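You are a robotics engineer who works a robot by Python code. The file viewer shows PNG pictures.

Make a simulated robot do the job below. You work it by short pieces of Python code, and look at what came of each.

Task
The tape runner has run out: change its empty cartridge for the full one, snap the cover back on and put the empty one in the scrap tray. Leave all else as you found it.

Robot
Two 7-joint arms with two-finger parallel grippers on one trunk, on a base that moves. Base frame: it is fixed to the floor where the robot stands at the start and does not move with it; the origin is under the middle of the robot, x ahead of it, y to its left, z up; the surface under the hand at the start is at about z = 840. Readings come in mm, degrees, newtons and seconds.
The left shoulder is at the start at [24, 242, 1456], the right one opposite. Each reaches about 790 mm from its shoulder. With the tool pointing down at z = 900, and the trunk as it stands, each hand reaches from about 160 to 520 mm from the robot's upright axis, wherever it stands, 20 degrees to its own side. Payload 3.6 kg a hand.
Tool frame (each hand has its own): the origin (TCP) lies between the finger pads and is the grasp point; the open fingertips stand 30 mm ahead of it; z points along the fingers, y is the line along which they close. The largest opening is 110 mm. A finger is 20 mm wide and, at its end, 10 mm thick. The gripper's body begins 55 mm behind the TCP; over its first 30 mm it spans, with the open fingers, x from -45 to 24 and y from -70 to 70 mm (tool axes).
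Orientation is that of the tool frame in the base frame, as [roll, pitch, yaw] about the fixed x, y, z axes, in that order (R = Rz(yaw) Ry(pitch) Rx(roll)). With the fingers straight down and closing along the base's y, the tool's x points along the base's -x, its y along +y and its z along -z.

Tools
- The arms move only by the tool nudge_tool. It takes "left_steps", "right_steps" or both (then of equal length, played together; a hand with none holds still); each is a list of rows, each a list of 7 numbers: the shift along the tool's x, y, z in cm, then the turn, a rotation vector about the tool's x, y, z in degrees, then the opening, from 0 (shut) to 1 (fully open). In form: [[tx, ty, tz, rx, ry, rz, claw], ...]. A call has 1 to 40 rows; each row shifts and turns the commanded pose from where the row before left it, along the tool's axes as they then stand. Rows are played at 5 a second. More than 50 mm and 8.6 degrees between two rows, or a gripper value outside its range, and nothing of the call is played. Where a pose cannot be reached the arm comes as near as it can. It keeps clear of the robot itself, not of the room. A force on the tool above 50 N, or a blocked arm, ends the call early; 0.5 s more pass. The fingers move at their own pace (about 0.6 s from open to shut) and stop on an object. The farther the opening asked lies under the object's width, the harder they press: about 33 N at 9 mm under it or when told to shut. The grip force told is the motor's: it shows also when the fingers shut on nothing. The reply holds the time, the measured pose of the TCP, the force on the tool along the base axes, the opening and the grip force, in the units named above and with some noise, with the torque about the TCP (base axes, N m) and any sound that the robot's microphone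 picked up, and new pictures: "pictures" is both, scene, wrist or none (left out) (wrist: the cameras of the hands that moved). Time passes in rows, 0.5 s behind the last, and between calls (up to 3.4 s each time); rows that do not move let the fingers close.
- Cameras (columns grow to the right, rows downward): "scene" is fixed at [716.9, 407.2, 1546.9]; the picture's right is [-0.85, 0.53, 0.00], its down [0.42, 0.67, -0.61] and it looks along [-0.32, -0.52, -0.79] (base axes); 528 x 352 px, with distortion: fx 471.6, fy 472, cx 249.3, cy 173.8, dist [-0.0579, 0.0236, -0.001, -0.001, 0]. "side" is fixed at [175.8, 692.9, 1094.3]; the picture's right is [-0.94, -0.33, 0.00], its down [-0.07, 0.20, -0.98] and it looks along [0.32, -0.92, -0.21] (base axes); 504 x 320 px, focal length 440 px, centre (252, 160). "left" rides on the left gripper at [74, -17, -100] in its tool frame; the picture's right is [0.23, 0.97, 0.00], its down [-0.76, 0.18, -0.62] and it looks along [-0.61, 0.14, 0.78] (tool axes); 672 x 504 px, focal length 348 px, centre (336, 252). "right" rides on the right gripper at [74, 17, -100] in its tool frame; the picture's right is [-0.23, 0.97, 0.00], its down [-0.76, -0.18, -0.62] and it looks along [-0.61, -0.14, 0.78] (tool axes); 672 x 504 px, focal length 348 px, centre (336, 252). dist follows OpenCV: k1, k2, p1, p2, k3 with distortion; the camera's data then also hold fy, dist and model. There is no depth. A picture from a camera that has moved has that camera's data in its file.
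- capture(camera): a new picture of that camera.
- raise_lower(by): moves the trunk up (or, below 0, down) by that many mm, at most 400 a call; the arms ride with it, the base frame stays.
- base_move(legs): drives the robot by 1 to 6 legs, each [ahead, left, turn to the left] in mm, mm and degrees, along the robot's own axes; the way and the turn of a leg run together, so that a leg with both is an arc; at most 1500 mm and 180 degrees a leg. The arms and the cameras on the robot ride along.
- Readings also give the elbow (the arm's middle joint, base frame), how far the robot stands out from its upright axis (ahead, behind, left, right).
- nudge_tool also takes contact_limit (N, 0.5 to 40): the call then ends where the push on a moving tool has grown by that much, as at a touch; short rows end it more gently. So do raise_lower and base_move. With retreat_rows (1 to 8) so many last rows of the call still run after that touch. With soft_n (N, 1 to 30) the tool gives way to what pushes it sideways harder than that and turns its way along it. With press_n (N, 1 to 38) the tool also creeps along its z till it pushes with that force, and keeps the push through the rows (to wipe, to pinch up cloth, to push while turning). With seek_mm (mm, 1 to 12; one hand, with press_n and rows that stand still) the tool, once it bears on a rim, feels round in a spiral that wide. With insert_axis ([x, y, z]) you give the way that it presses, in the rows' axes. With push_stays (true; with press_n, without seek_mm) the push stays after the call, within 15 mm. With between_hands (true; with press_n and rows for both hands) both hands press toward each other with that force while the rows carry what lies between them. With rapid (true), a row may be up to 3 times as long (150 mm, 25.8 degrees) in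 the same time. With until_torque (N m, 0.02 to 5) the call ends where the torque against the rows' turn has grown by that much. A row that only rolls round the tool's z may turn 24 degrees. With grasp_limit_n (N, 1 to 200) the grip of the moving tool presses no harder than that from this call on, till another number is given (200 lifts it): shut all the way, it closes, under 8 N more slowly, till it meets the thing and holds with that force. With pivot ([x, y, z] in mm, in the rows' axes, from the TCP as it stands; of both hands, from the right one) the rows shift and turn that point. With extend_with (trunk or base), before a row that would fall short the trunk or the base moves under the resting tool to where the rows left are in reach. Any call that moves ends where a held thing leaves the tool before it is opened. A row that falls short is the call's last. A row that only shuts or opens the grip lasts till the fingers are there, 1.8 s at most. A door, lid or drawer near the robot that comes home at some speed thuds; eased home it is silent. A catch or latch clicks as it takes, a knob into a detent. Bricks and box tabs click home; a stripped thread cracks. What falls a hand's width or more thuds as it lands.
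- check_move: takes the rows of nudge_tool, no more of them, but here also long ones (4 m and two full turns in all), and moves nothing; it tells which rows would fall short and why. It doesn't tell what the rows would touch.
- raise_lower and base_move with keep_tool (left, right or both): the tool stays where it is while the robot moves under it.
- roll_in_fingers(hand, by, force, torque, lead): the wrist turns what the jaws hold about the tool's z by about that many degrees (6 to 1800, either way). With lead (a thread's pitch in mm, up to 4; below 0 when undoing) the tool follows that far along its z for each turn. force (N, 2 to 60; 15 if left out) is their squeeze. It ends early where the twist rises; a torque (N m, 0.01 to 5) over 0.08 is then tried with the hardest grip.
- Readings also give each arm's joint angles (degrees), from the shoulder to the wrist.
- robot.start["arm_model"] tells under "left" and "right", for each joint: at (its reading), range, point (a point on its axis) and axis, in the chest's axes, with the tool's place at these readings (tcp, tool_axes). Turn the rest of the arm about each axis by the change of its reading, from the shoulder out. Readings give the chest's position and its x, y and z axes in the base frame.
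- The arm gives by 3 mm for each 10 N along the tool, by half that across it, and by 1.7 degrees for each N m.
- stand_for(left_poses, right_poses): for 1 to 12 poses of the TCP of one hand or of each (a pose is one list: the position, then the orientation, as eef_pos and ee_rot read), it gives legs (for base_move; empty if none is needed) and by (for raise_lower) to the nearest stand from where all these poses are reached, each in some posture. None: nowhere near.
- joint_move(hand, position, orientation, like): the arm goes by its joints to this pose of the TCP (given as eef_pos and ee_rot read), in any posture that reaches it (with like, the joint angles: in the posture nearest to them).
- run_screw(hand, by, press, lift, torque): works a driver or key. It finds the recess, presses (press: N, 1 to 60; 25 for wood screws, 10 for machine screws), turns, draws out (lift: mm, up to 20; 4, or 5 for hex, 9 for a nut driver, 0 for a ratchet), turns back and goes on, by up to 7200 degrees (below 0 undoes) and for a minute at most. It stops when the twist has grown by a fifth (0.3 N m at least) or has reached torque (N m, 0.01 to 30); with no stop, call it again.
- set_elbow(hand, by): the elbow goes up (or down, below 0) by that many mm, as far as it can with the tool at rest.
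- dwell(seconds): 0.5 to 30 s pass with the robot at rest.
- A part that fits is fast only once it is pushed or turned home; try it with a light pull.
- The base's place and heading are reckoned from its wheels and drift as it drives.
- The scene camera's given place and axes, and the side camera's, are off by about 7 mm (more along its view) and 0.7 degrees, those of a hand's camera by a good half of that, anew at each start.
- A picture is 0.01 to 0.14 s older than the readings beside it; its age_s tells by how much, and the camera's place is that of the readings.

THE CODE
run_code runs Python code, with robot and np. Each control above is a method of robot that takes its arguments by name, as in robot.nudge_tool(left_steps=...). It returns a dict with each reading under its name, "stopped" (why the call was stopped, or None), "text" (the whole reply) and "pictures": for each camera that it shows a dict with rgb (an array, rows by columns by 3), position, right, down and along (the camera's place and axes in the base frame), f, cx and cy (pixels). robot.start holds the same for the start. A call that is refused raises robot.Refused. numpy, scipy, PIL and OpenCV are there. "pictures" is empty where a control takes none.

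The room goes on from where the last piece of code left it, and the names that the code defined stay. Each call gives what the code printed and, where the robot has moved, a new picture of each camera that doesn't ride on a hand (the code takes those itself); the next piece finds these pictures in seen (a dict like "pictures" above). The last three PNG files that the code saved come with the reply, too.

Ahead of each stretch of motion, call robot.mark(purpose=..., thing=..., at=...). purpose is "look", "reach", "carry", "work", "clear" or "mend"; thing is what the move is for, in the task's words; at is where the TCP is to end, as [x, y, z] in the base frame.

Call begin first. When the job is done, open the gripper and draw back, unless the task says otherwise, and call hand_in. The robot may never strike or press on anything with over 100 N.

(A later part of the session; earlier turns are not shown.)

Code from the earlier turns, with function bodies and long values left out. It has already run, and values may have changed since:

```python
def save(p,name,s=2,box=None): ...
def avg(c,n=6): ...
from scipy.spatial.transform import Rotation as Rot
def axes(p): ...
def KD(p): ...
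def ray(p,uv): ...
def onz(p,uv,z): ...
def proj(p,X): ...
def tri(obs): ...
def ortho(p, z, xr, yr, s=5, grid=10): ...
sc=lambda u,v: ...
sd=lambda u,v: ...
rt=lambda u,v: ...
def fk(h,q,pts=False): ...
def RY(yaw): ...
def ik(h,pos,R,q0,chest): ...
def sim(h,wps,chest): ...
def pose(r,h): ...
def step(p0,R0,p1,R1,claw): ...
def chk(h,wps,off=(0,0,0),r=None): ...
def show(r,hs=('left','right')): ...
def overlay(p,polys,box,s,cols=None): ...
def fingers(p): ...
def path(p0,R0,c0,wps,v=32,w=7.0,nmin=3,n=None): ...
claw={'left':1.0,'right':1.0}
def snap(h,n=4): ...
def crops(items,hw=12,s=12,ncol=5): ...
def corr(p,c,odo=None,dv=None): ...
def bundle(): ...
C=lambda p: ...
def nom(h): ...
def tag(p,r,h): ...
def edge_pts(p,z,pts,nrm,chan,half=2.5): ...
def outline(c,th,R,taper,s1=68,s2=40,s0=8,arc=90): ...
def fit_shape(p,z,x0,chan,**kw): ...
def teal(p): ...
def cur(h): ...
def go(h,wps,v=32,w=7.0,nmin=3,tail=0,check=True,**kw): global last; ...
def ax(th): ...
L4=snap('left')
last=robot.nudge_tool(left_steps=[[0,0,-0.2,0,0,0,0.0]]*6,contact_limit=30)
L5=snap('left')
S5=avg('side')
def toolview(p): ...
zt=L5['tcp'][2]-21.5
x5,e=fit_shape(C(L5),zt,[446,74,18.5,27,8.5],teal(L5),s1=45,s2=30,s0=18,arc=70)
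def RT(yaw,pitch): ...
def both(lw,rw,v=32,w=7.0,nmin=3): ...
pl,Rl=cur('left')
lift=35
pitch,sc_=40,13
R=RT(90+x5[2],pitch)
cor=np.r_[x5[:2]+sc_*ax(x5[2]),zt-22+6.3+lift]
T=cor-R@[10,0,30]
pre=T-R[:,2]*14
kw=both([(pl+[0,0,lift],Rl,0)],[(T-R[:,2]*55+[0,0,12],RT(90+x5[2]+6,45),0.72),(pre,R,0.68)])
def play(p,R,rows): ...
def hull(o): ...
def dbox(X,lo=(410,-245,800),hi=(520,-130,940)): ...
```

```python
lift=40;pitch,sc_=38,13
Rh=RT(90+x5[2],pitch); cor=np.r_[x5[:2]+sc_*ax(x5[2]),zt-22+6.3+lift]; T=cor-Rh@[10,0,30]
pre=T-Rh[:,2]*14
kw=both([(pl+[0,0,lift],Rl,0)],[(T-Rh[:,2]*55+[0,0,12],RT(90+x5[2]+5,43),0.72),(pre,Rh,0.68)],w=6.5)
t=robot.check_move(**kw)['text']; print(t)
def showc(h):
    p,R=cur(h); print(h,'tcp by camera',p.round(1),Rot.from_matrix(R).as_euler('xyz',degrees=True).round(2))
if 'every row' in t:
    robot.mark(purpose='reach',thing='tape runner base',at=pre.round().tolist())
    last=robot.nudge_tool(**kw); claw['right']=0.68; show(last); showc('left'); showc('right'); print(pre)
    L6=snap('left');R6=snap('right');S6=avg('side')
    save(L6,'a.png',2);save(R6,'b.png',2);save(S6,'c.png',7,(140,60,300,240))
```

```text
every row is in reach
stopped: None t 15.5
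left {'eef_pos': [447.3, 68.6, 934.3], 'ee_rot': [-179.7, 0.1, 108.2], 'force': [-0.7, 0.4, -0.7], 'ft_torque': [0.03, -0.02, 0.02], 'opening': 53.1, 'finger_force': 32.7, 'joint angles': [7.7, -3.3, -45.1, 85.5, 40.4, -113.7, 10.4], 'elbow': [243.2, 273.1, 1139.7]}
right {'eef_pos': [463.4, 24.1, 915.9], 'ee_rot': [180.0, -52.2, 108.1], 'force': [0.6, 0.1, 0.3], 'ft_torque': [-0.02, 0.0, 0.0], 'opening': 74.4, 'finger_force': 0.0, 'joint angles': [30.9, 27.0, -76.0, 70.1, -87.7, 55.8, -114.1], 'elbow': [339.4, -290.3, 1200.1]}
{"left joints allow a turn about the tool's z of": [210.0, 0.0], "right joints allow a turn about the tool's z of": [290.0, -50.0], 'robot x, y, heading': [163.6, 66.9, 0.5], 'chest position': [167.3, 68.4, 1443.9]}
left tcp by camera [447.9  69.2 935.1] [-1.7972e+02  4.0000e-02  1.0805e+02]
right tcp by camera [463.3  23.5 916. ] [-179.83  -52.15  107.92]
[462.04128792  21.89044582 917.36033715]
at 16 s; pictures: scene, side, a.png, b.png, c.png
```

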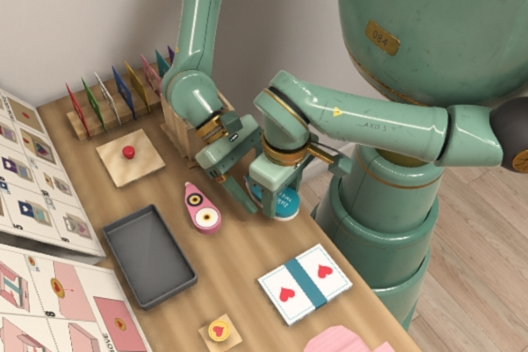

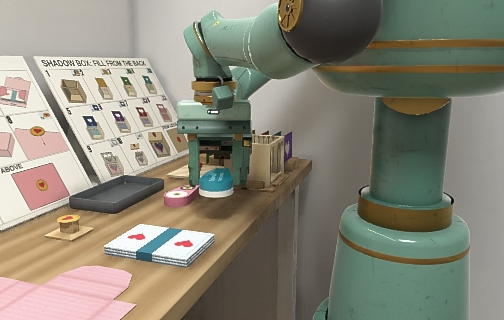

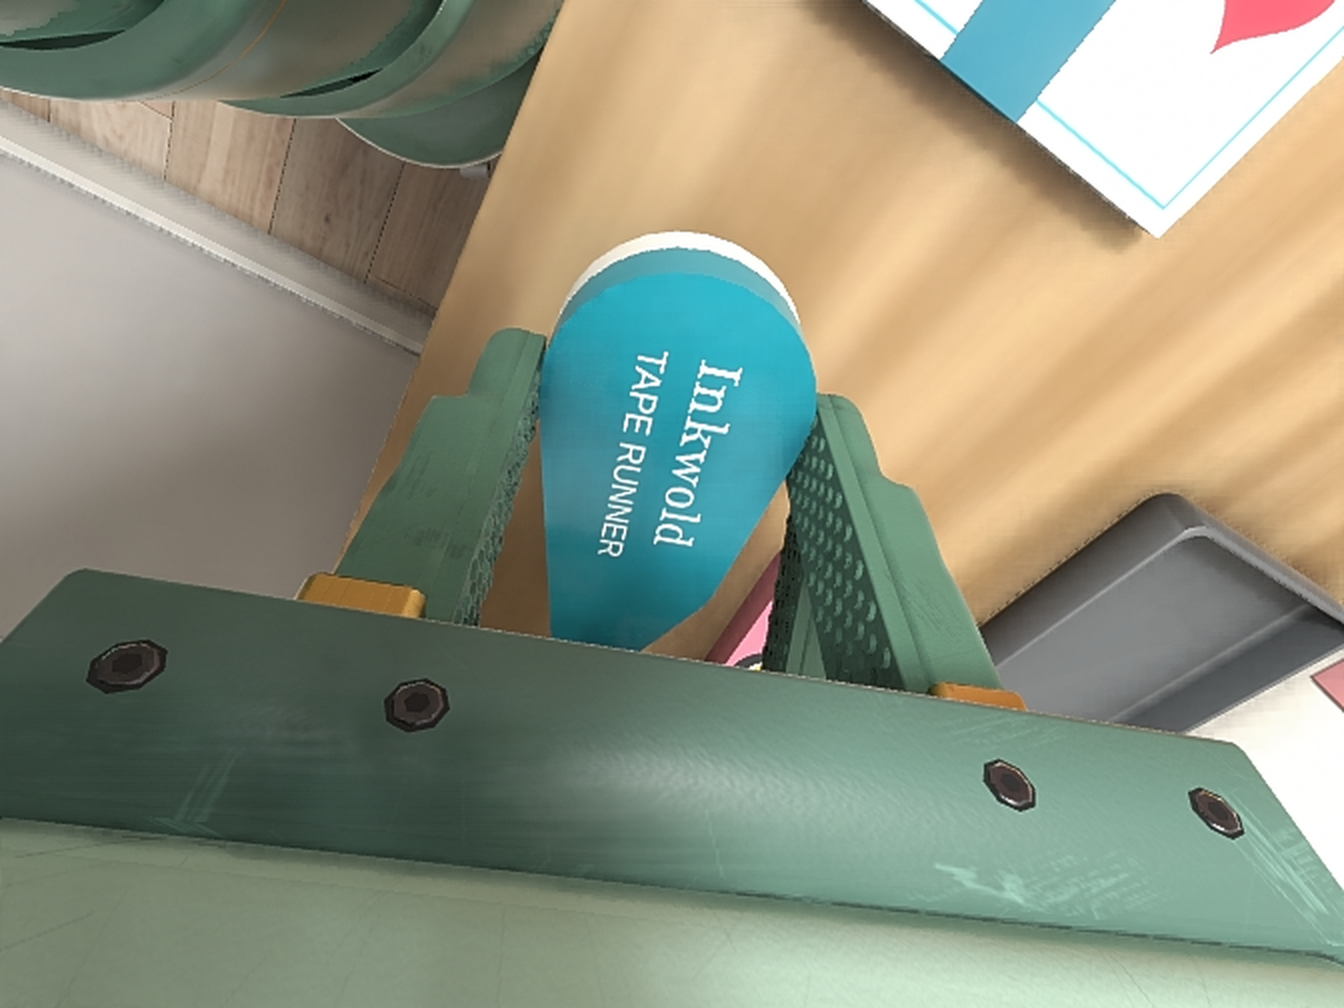

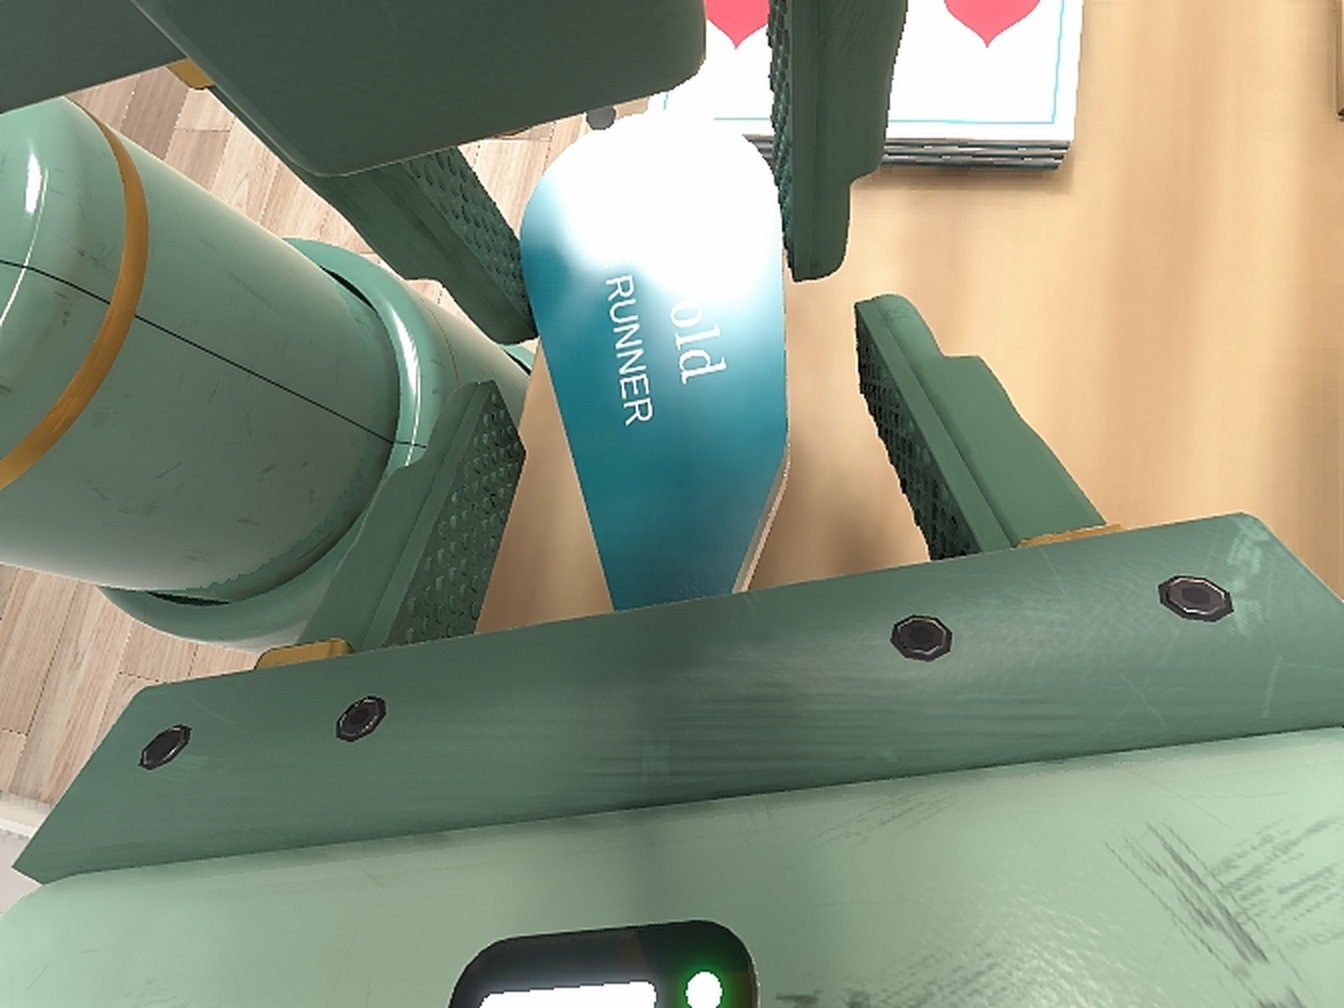

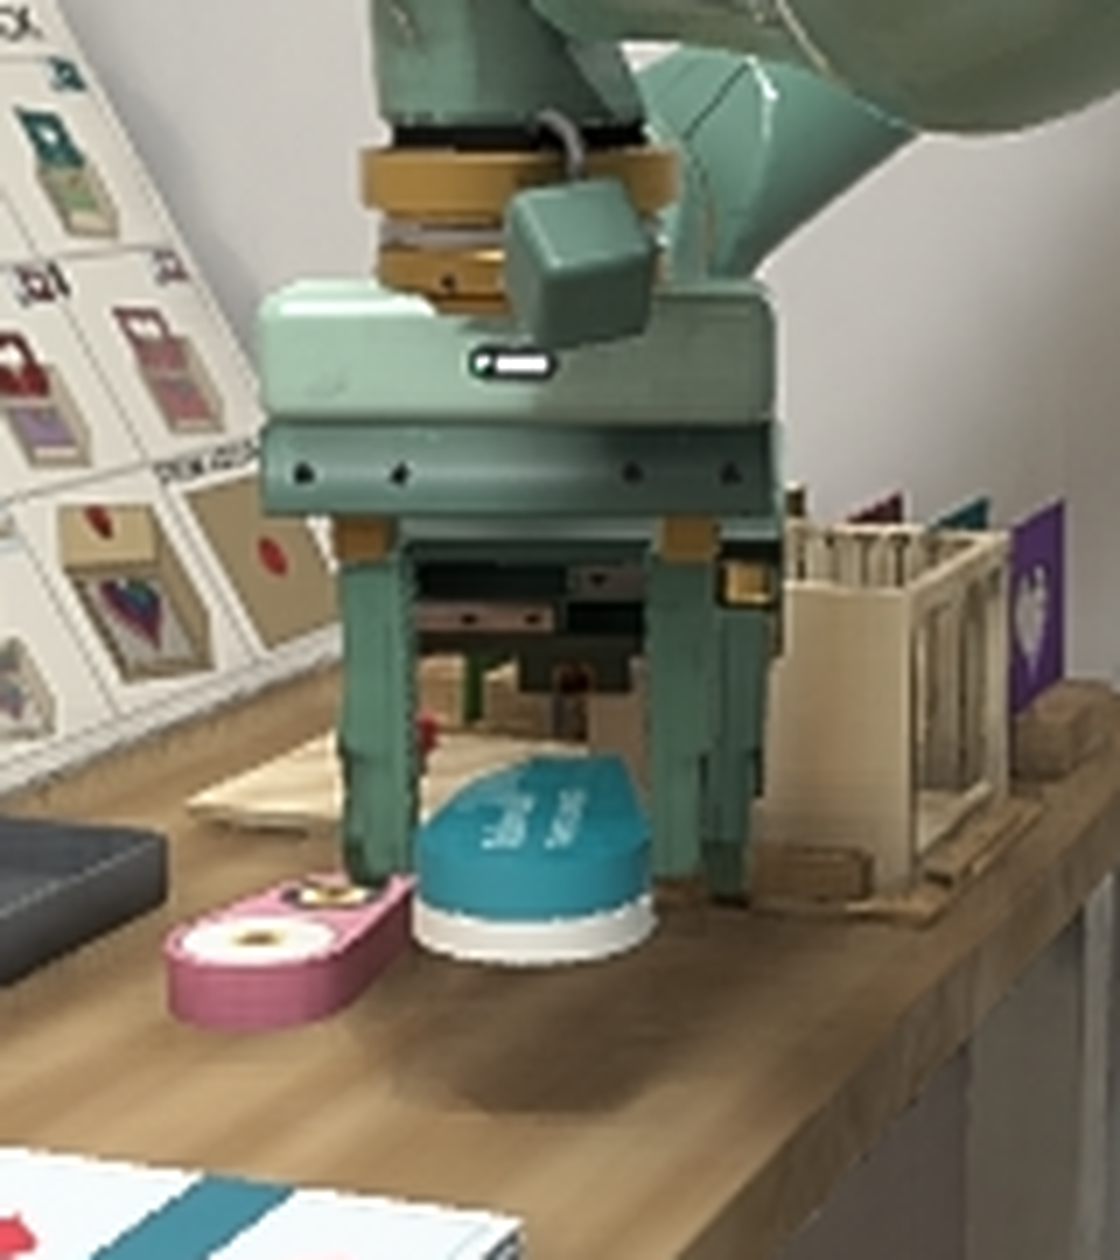

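```python
zt6=L6['tcp'][2]-21.5
x6,e=fit_shape(C(L6),zt6,[446,74,18.5,27,8.5],teal(L6),s1=45,s2=30,s0=18,arc=70); print(x6,e)
a=ortho(C(L6),zt6,(405,505),(-5,110),7); b=ortho(C(R6),zt6,(405,505),(-5,110),7)
save(np.hstack([a,b]),'a.png',1)
def fingers(p,e=1.2):
    return [p['tcp']+np.array([[10,y,-30],[10,y,30],[-10,y,30],[-10,y,-30]])@p['R'].T for y in (-p['open']/2-e,p['open']/2+e)]
save(overlay(C(R6),fingers(R6)+fingers(L6),(200,40,480,260),5,[(255,0,0)]*2+[(255,255,0)]*2),'b.png',1)
save(overlay(S6,fingers(R6)+fingers(L6),(180,150,260,205),16,[(255,0,0)]*2+[(255,255,0)]*2),'c.png',1)
```

```text
[446.48  73.11  18.29  27.31   8.77] 0.06
at 16 s; pictures: a.png, b.png, c.png
```

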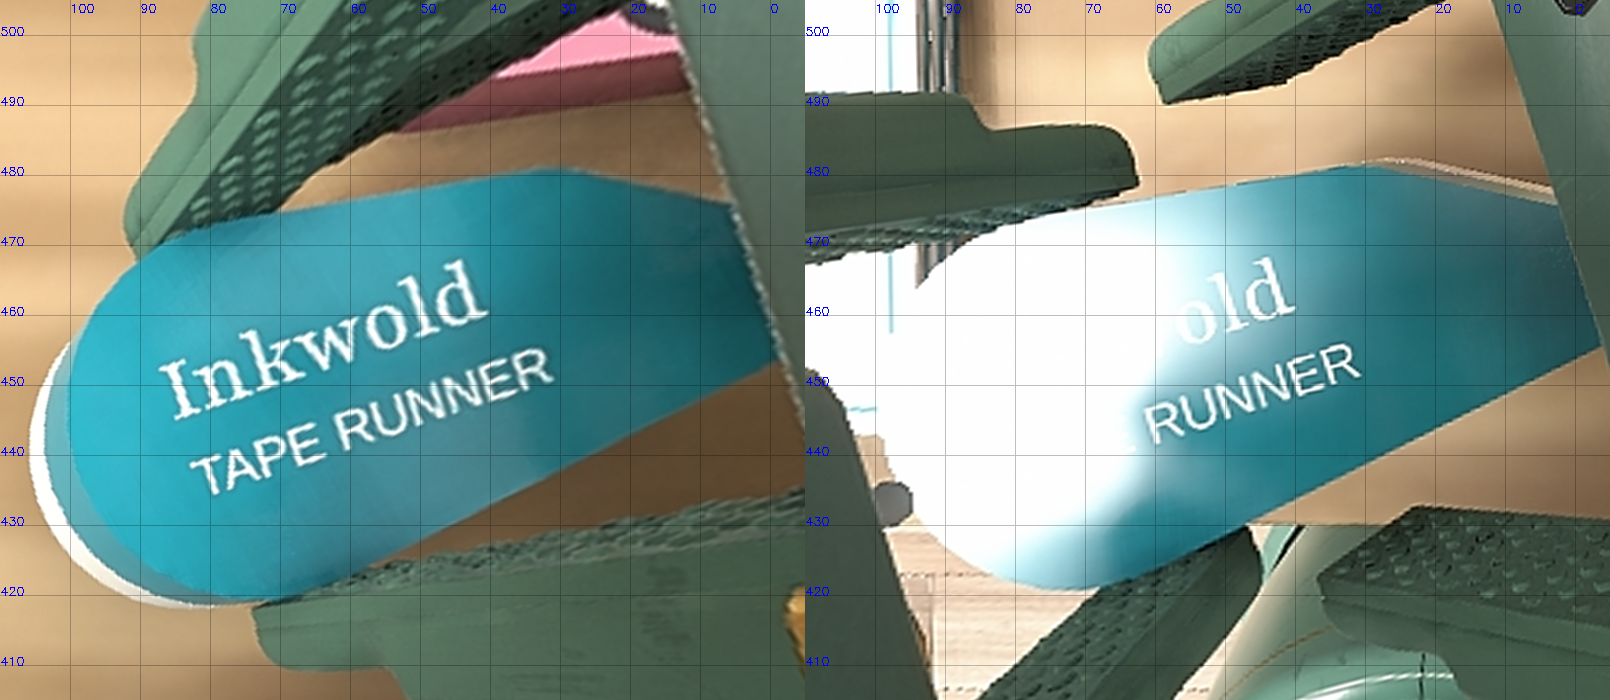

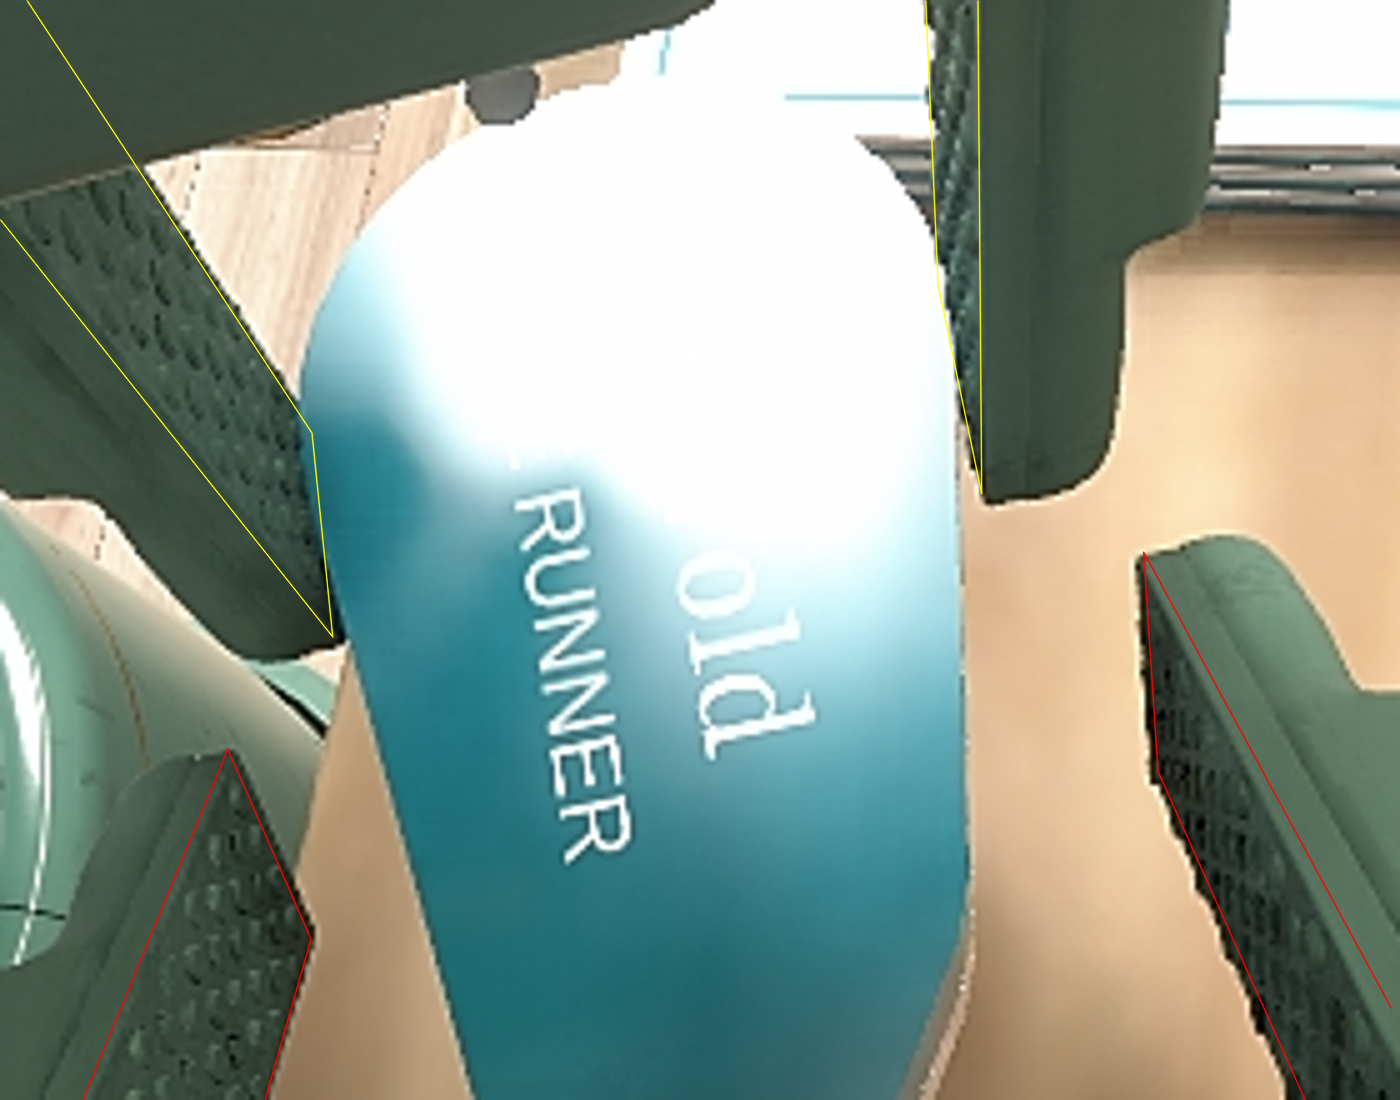

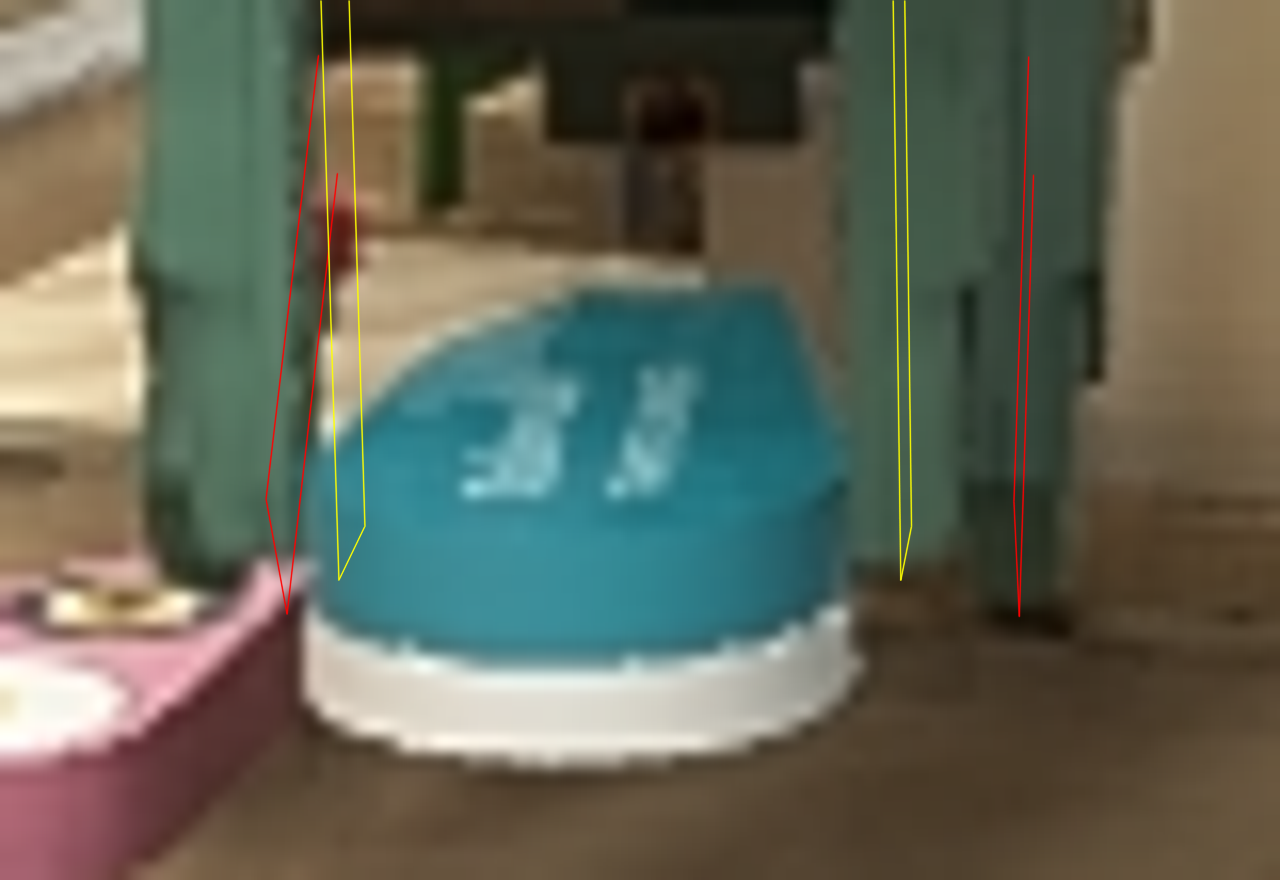

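```python
cor=np.r_[np.array([446.8,73.0])+13*ax(18.2),zt6-22+5.8]; Rh=RT(108.2,38); T=cor-Rh@[10,0,30]
robot.mark(purpose='reach',thing='tape runner base',at=T.round().tolist())
go('right',[(T,Rh,0.57)],v=6,contact_limit=8); print(T)
L7=snap('left');R7=snap('right');S7=avg('side')
print('corner',R7['tcp']+R7['R']@[10,0,30],cor)
save(overlay(C(R7),fingers(R7)+fingers(L7),(200,40,480,260),5,[(255,0,0)]*2+[(255,255,0)]*2),'b.png',1)
save(overlay(S7,[],(180,155,260,215),16),'c.png',1)
```

```text
stopped: None t 17.0
right {'eef_pos': [458.0, 32.8, 908.4], 'ee_rot': [179.5, -51.8, 108.5], 'force': [0.1, -0.3, 0.1], 'ft_torque': [-0.01, -0.01, 0.0], 'opening': 63.7, 'finger_force': 0.0, 'joint angles': [30.3, 25.6, -76.3, 69.0, -88.2, 54.5, -113.8], 'elbow': [340.0, -282.8, 1189.0]}
{"right joints allow a turn about the tool's z of": [290.0, -50.0], 'robot x, y, heading': [163.6, 66.9, 0.5], 'chest position': [167.3, 68.4, 1443.9]}
tcp by camera [457.5  31.  907.2] [179.67 -51.85 108.32]
[460.16697794  32.34410562 907.95669723]
corner [448.33673206  59.29221533 896.51280455] [450.86035394  60.65036333 897.36696051]
at 17 s; pictures: scene, side, b.png, c.png
```

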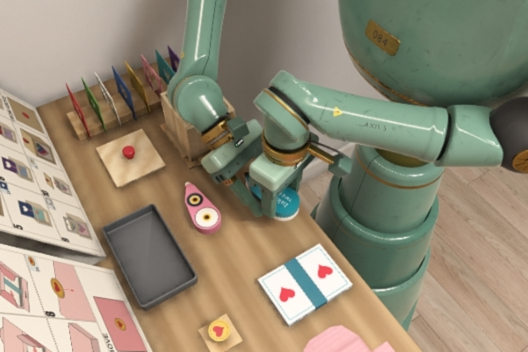

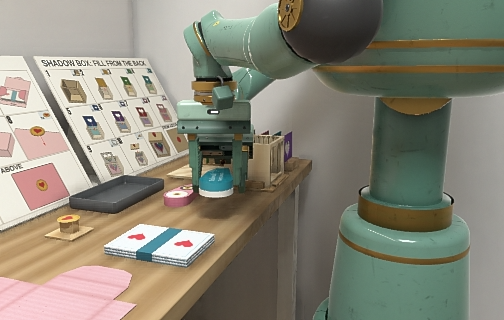

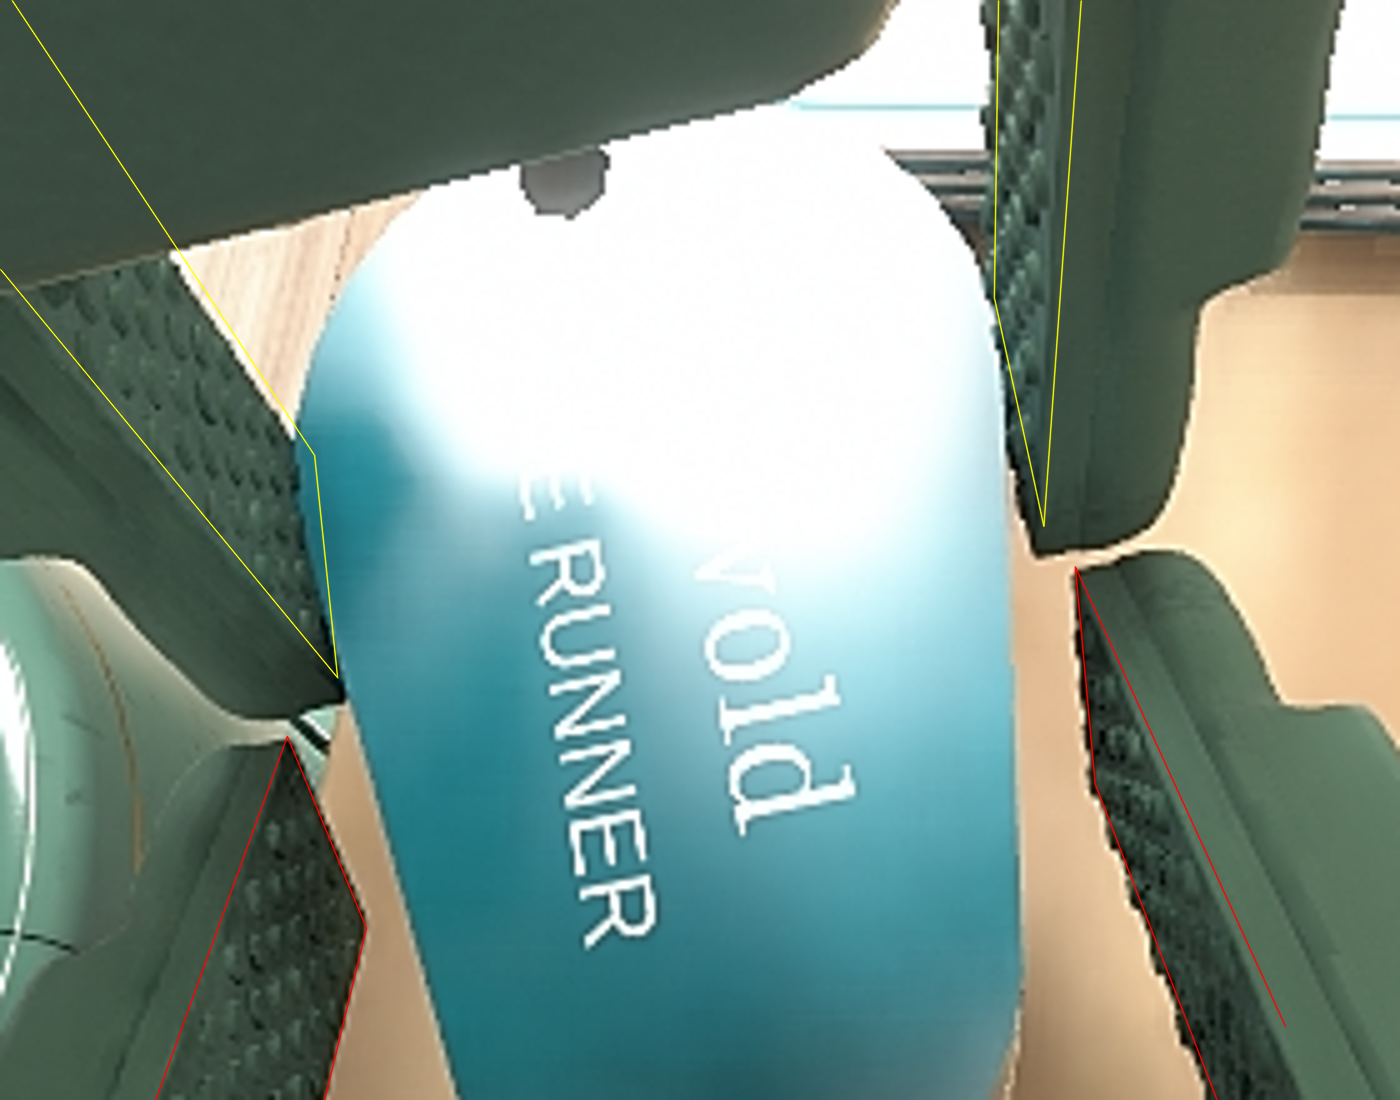

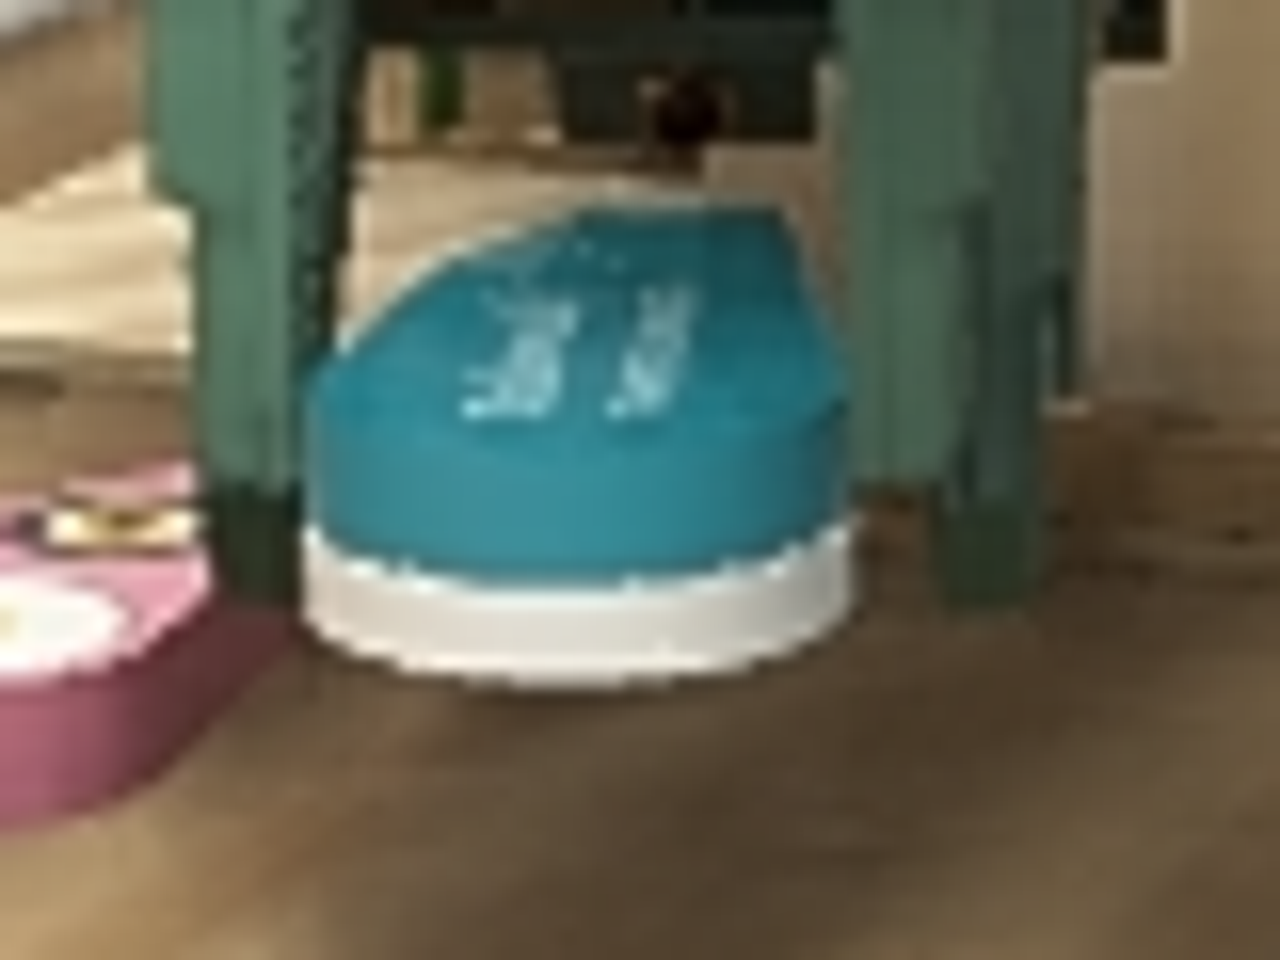

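```python
Sx=dict(S7); Sx['cx']=S7['cx']-48/16; Sx['cy']=S7['cy']-14/16
def ring(c,th,R,z):
    pts,_,k=outline(np.array(c),th,R,8.52,s0=0,s1=78,s2=46)
    q=np.vstack([pts[k==-1][::-1],pts[k==0],pts[k==1]]); return np.c_[q,np.full(len(q),z)]
save(overlay(Sx,fingers(R7)+fingers(L7)+[ring(x6[:2],18.2,27.2,zt6-d) for d in (0,12.8,22)],(180,155,260,215),16,[(255,0,0)]*2+[(255,255,0)]*2+[(0,0,255)]*3),'c.png',1)
a=ortho(C(L7),zt6,(405,505),(-5,110),7); b=ortho(C(R7),zt6,(405,505),(-5,110),7)
save(np.hstack([a,b]),'a.png',1)
def sides(p,z,c,th,chan,R=27.2,ss=(22,42)):
    pts,nr,k=outline(np.array(c),th,R,8.52,s0=ss[0],s1=ss[1],s2=ss[1]); m=k!=0
    E=edge_pts(p,z,pts[m],nr[m],chan,3); d=((E-pts[m])*nr[m]).sum(1); a,b=np.median(d[k[m]==-1]),np.median(d[k[m]==1])
    return 'lateral %.2f widen %.2f'%((b-a)/2,a+b)
for n,p in (('L7',L7),('R6',R6),('R7',R7)): print(n,sides(C(p),zt6,x6[:2],18.2,teal(p)))
```

```text
L7 lateral -0.04 widen -0.10
R6 lateral 0.64 widen -0.45
R7 lateral -0.40 widen -0.81
at 17 s; pictures: c.png, a.png
```

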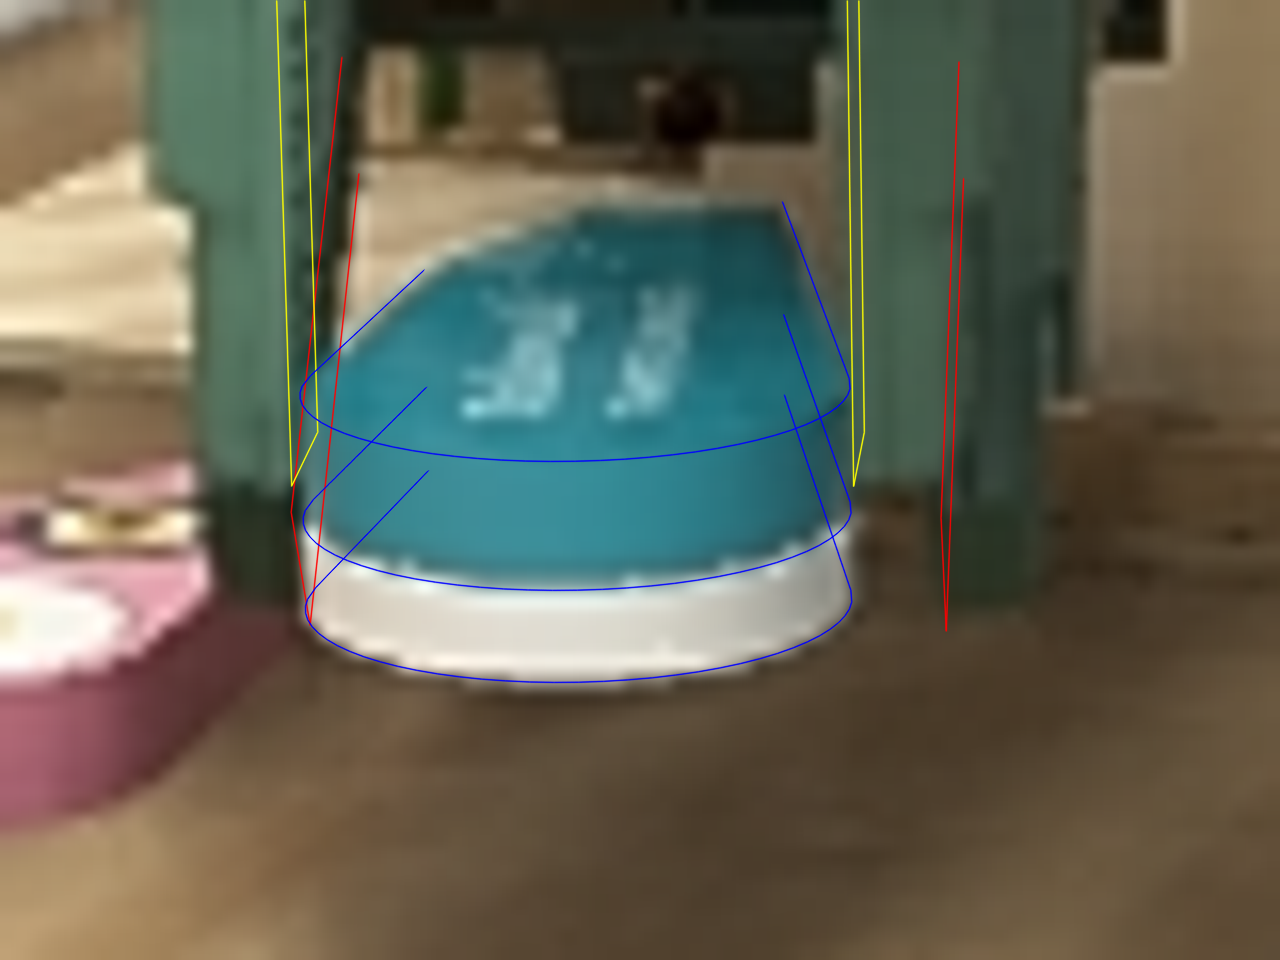

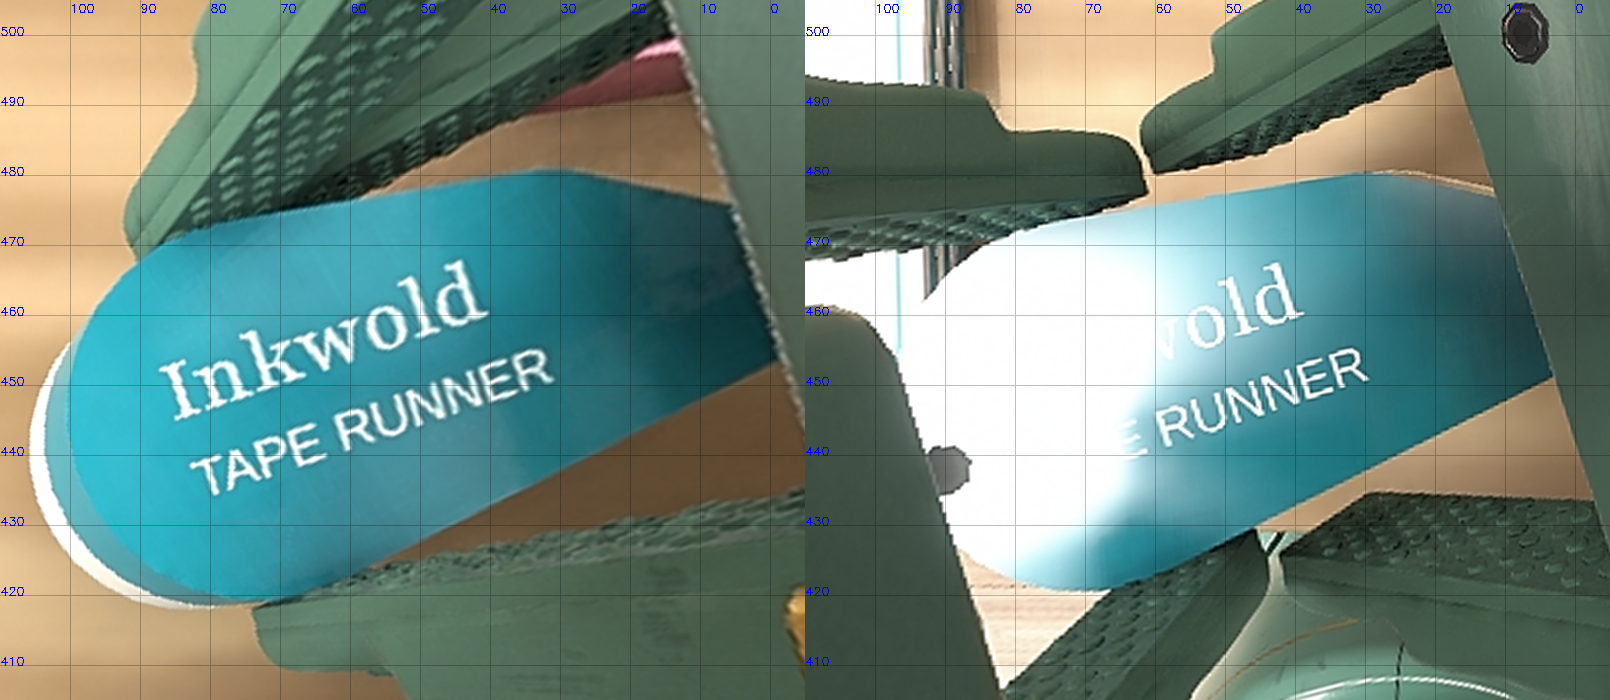

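```python
def rel(h,d,c,n=1):
    R=pose(last,h)[1]; return [[*map(float,R.T@np.array(d,float)/10/n),0,0,0,c]]*n
lat=np.array([np.cos(np.radians(18.2)),np.sin(np.radians(18.2)),0])
d=1.3*lat+[0,0,-1.3]
robot.mark(purpose='reach',thing='tape runner base',at=(pose(last,'right')[0]+d).round().tolist())
last=robot.nudge_tool(right_steps=rel('right',d,0.52)+[[0,0,0,0,0,0,0.0]]*4,grasp_limit_n=30); claw['right']=0.0
show(last); showc('left'); showc('right')
L8=snap('left');R8=snap('right');S8=avg('side')
save(overlay(C(R8),fingers(R8)+fingers(L8),(200,40,480,260),5,[(255,0,0)]*2+[(255,255,0)]*2),'b.png',1)
save(overlay(S8,[],(180,155,260,215),16),'c.png',1)
```

```text
stopped: None t 18.4
left {'eef_pos': [447.0, 68.1, 934.0], 'ee_rot': [-179.6, 0.1, 108.1], 'force': [-0.7, -2.3, -2.1], 'mean force': [-0.56, -1.38, -1.37], 'ft_torque': [-0.01, 0.04, -0.05], 'opening': 53.1, 'finger_force': 32.2, 'joint angles': [7.7, -3.4, -45.1, 85.4, 40.4, -113.6, 10.3], 'elbow': [243.2, 273.1, 1139.7]}
right {'eef_pos': [458.0, 32.0, 907.1], 'ee_rot': [179.4, -51.8, 108.4], 'force': [1.5, 1.8, 1.8], 'mean force': [0.88, 1.74, 1.13], 'ft_torque': [0.03, -0.02, -0.03], 'opening': 49.1, 'finger_force': 33.0, 'joint angles': [30.3, 25.3, -76.2, 68.3, -87.9, 54.6, -114.4], 'elbow': [339.3, -280.4, 1193.8]}
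{"right joints allow a turn about the tool's z of": [290.0, -50.0], 'robot x, y, heading': [163.6, 66.9, 0.5], 'chest position': [167.3, 68.4, 1443.9]}
left tcp by camera [446.   67.6 934.8] [-1.7956e+02  1.6000e-01  1.0809e+02]
right tcp by camera [459.4  31.2 906.6] [179.5  -51.98 108.45]
at 18 s; pictures: scene, side, b.png, c.png
```

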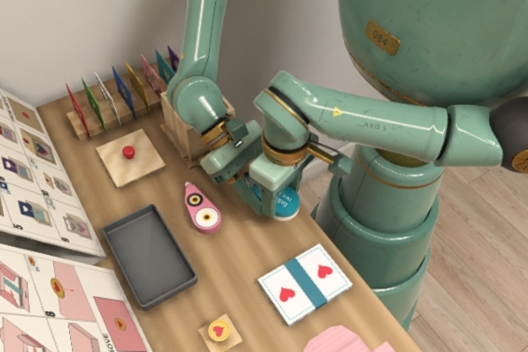

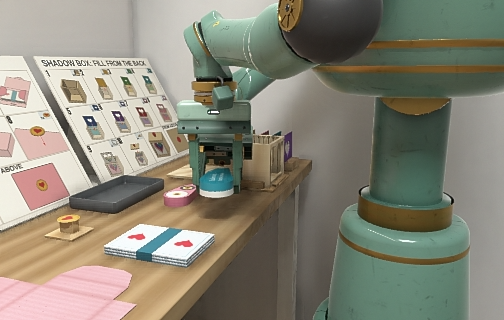

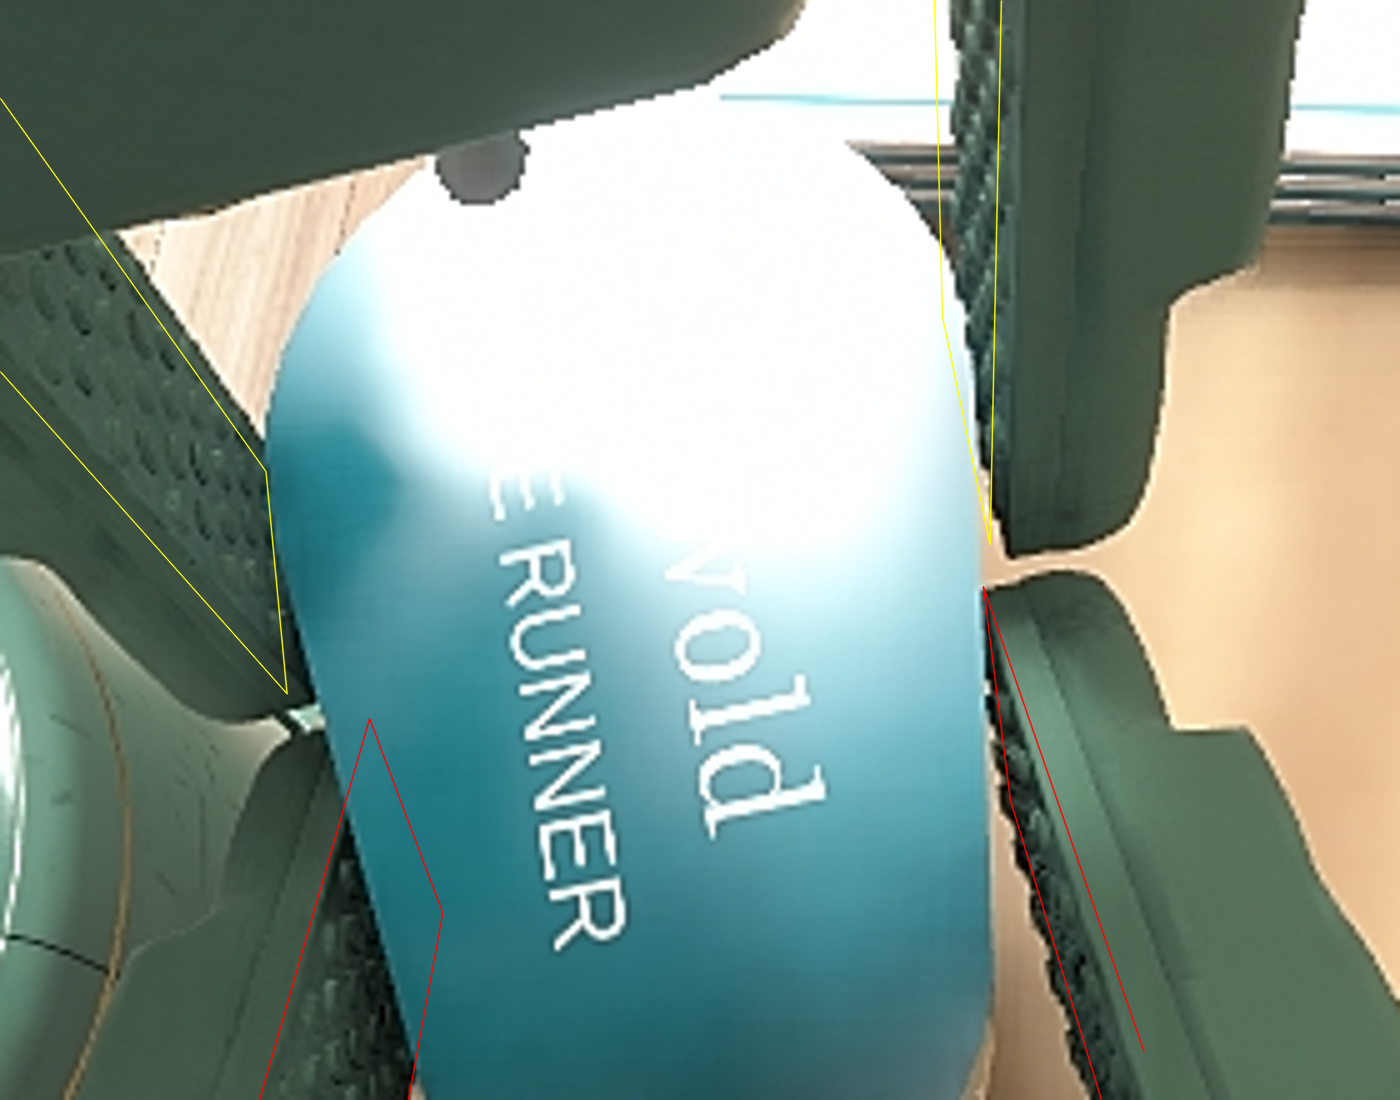

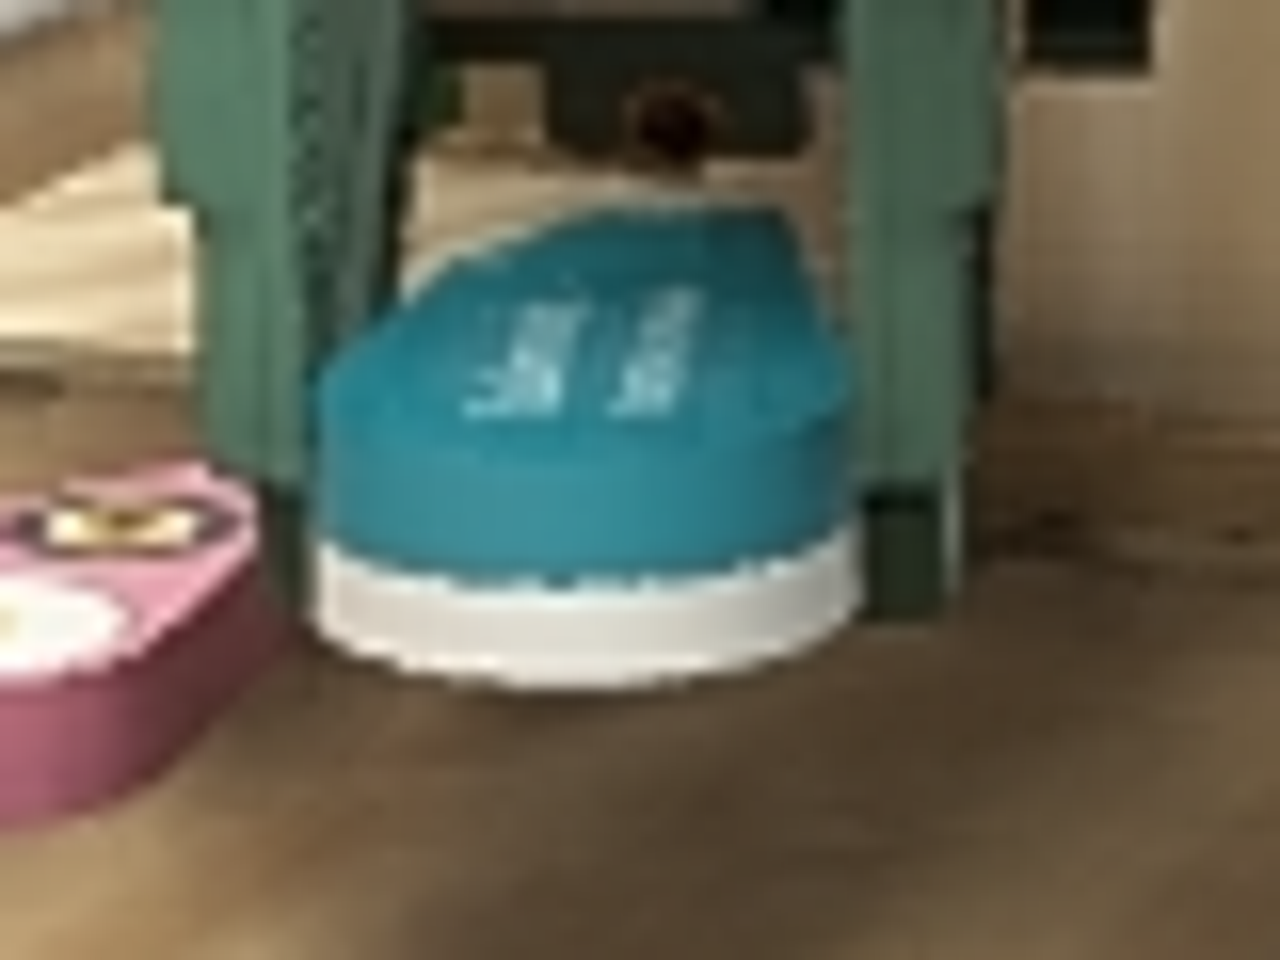

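```python
robot.mark(purpose='work',thing='cover',at=[447,68,952])
last=robot.nudge_tool(left_steps=rel('left',[0,0,18],0.0,9),contact_limit=28)
show(last); showc('left'); showc('right')
L9=snap('left');R9=snap('right');S9=avg('side')
save(L9,'a.png',2);save(R9,'b.png',2)
save(overlay(S9,[],(180,145,260,215),14),'c.png',1)
```

```text
stopped: None t 20.7
left {'eef_pos': [447.0, 70.0, 951.7], 'ee_rot': [-179.8, 0.0, 108.1], 'force': [0.2, 0.3, 1.1], 'ft_torque': [-0.02, -0.03, 0.0], 'opening': 53.1, 'finger_force': 33.0, 'joint angles': [7.7, -2.9, -45.2, 89.5, 43.5, -119.0, 13.7], 'elbow': [242.6, 271.9, 1141.3]}
right {'eef_pos': [458.5, 31.4, 907.9], 'ee_rot': [179.5, -51.8, 108.5], 'force': [-0.2, 0.2, -0.3], 'ft_torque': [-0.02, -0.03, -0.02], 'opening': 49.1, 'finger_force': 32.9, 'joint angles': [30.2, 25.3, -76.2, 68.1, -87.9, 54.7, -114.6], 'elbow': [337.5, -278.9, 1194.9]}
{"left joints allow a turn about the tool's z of": [210.0, 0.0], 'robot x, y, heading': [163.6, 66.9, 0.5], 'chest position': [167.0, 68.3, 1444.4], 'heard': 'pop'}
left tcp by camera [447.5  69.4 955.4] [-179.76    0.24  108.17]
right tcp by camera [459.1  30.6 906.5] [179.53 -51.96 108.49]
at 21 s; pictures: scene, side, a.png, b.png, c.png
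```

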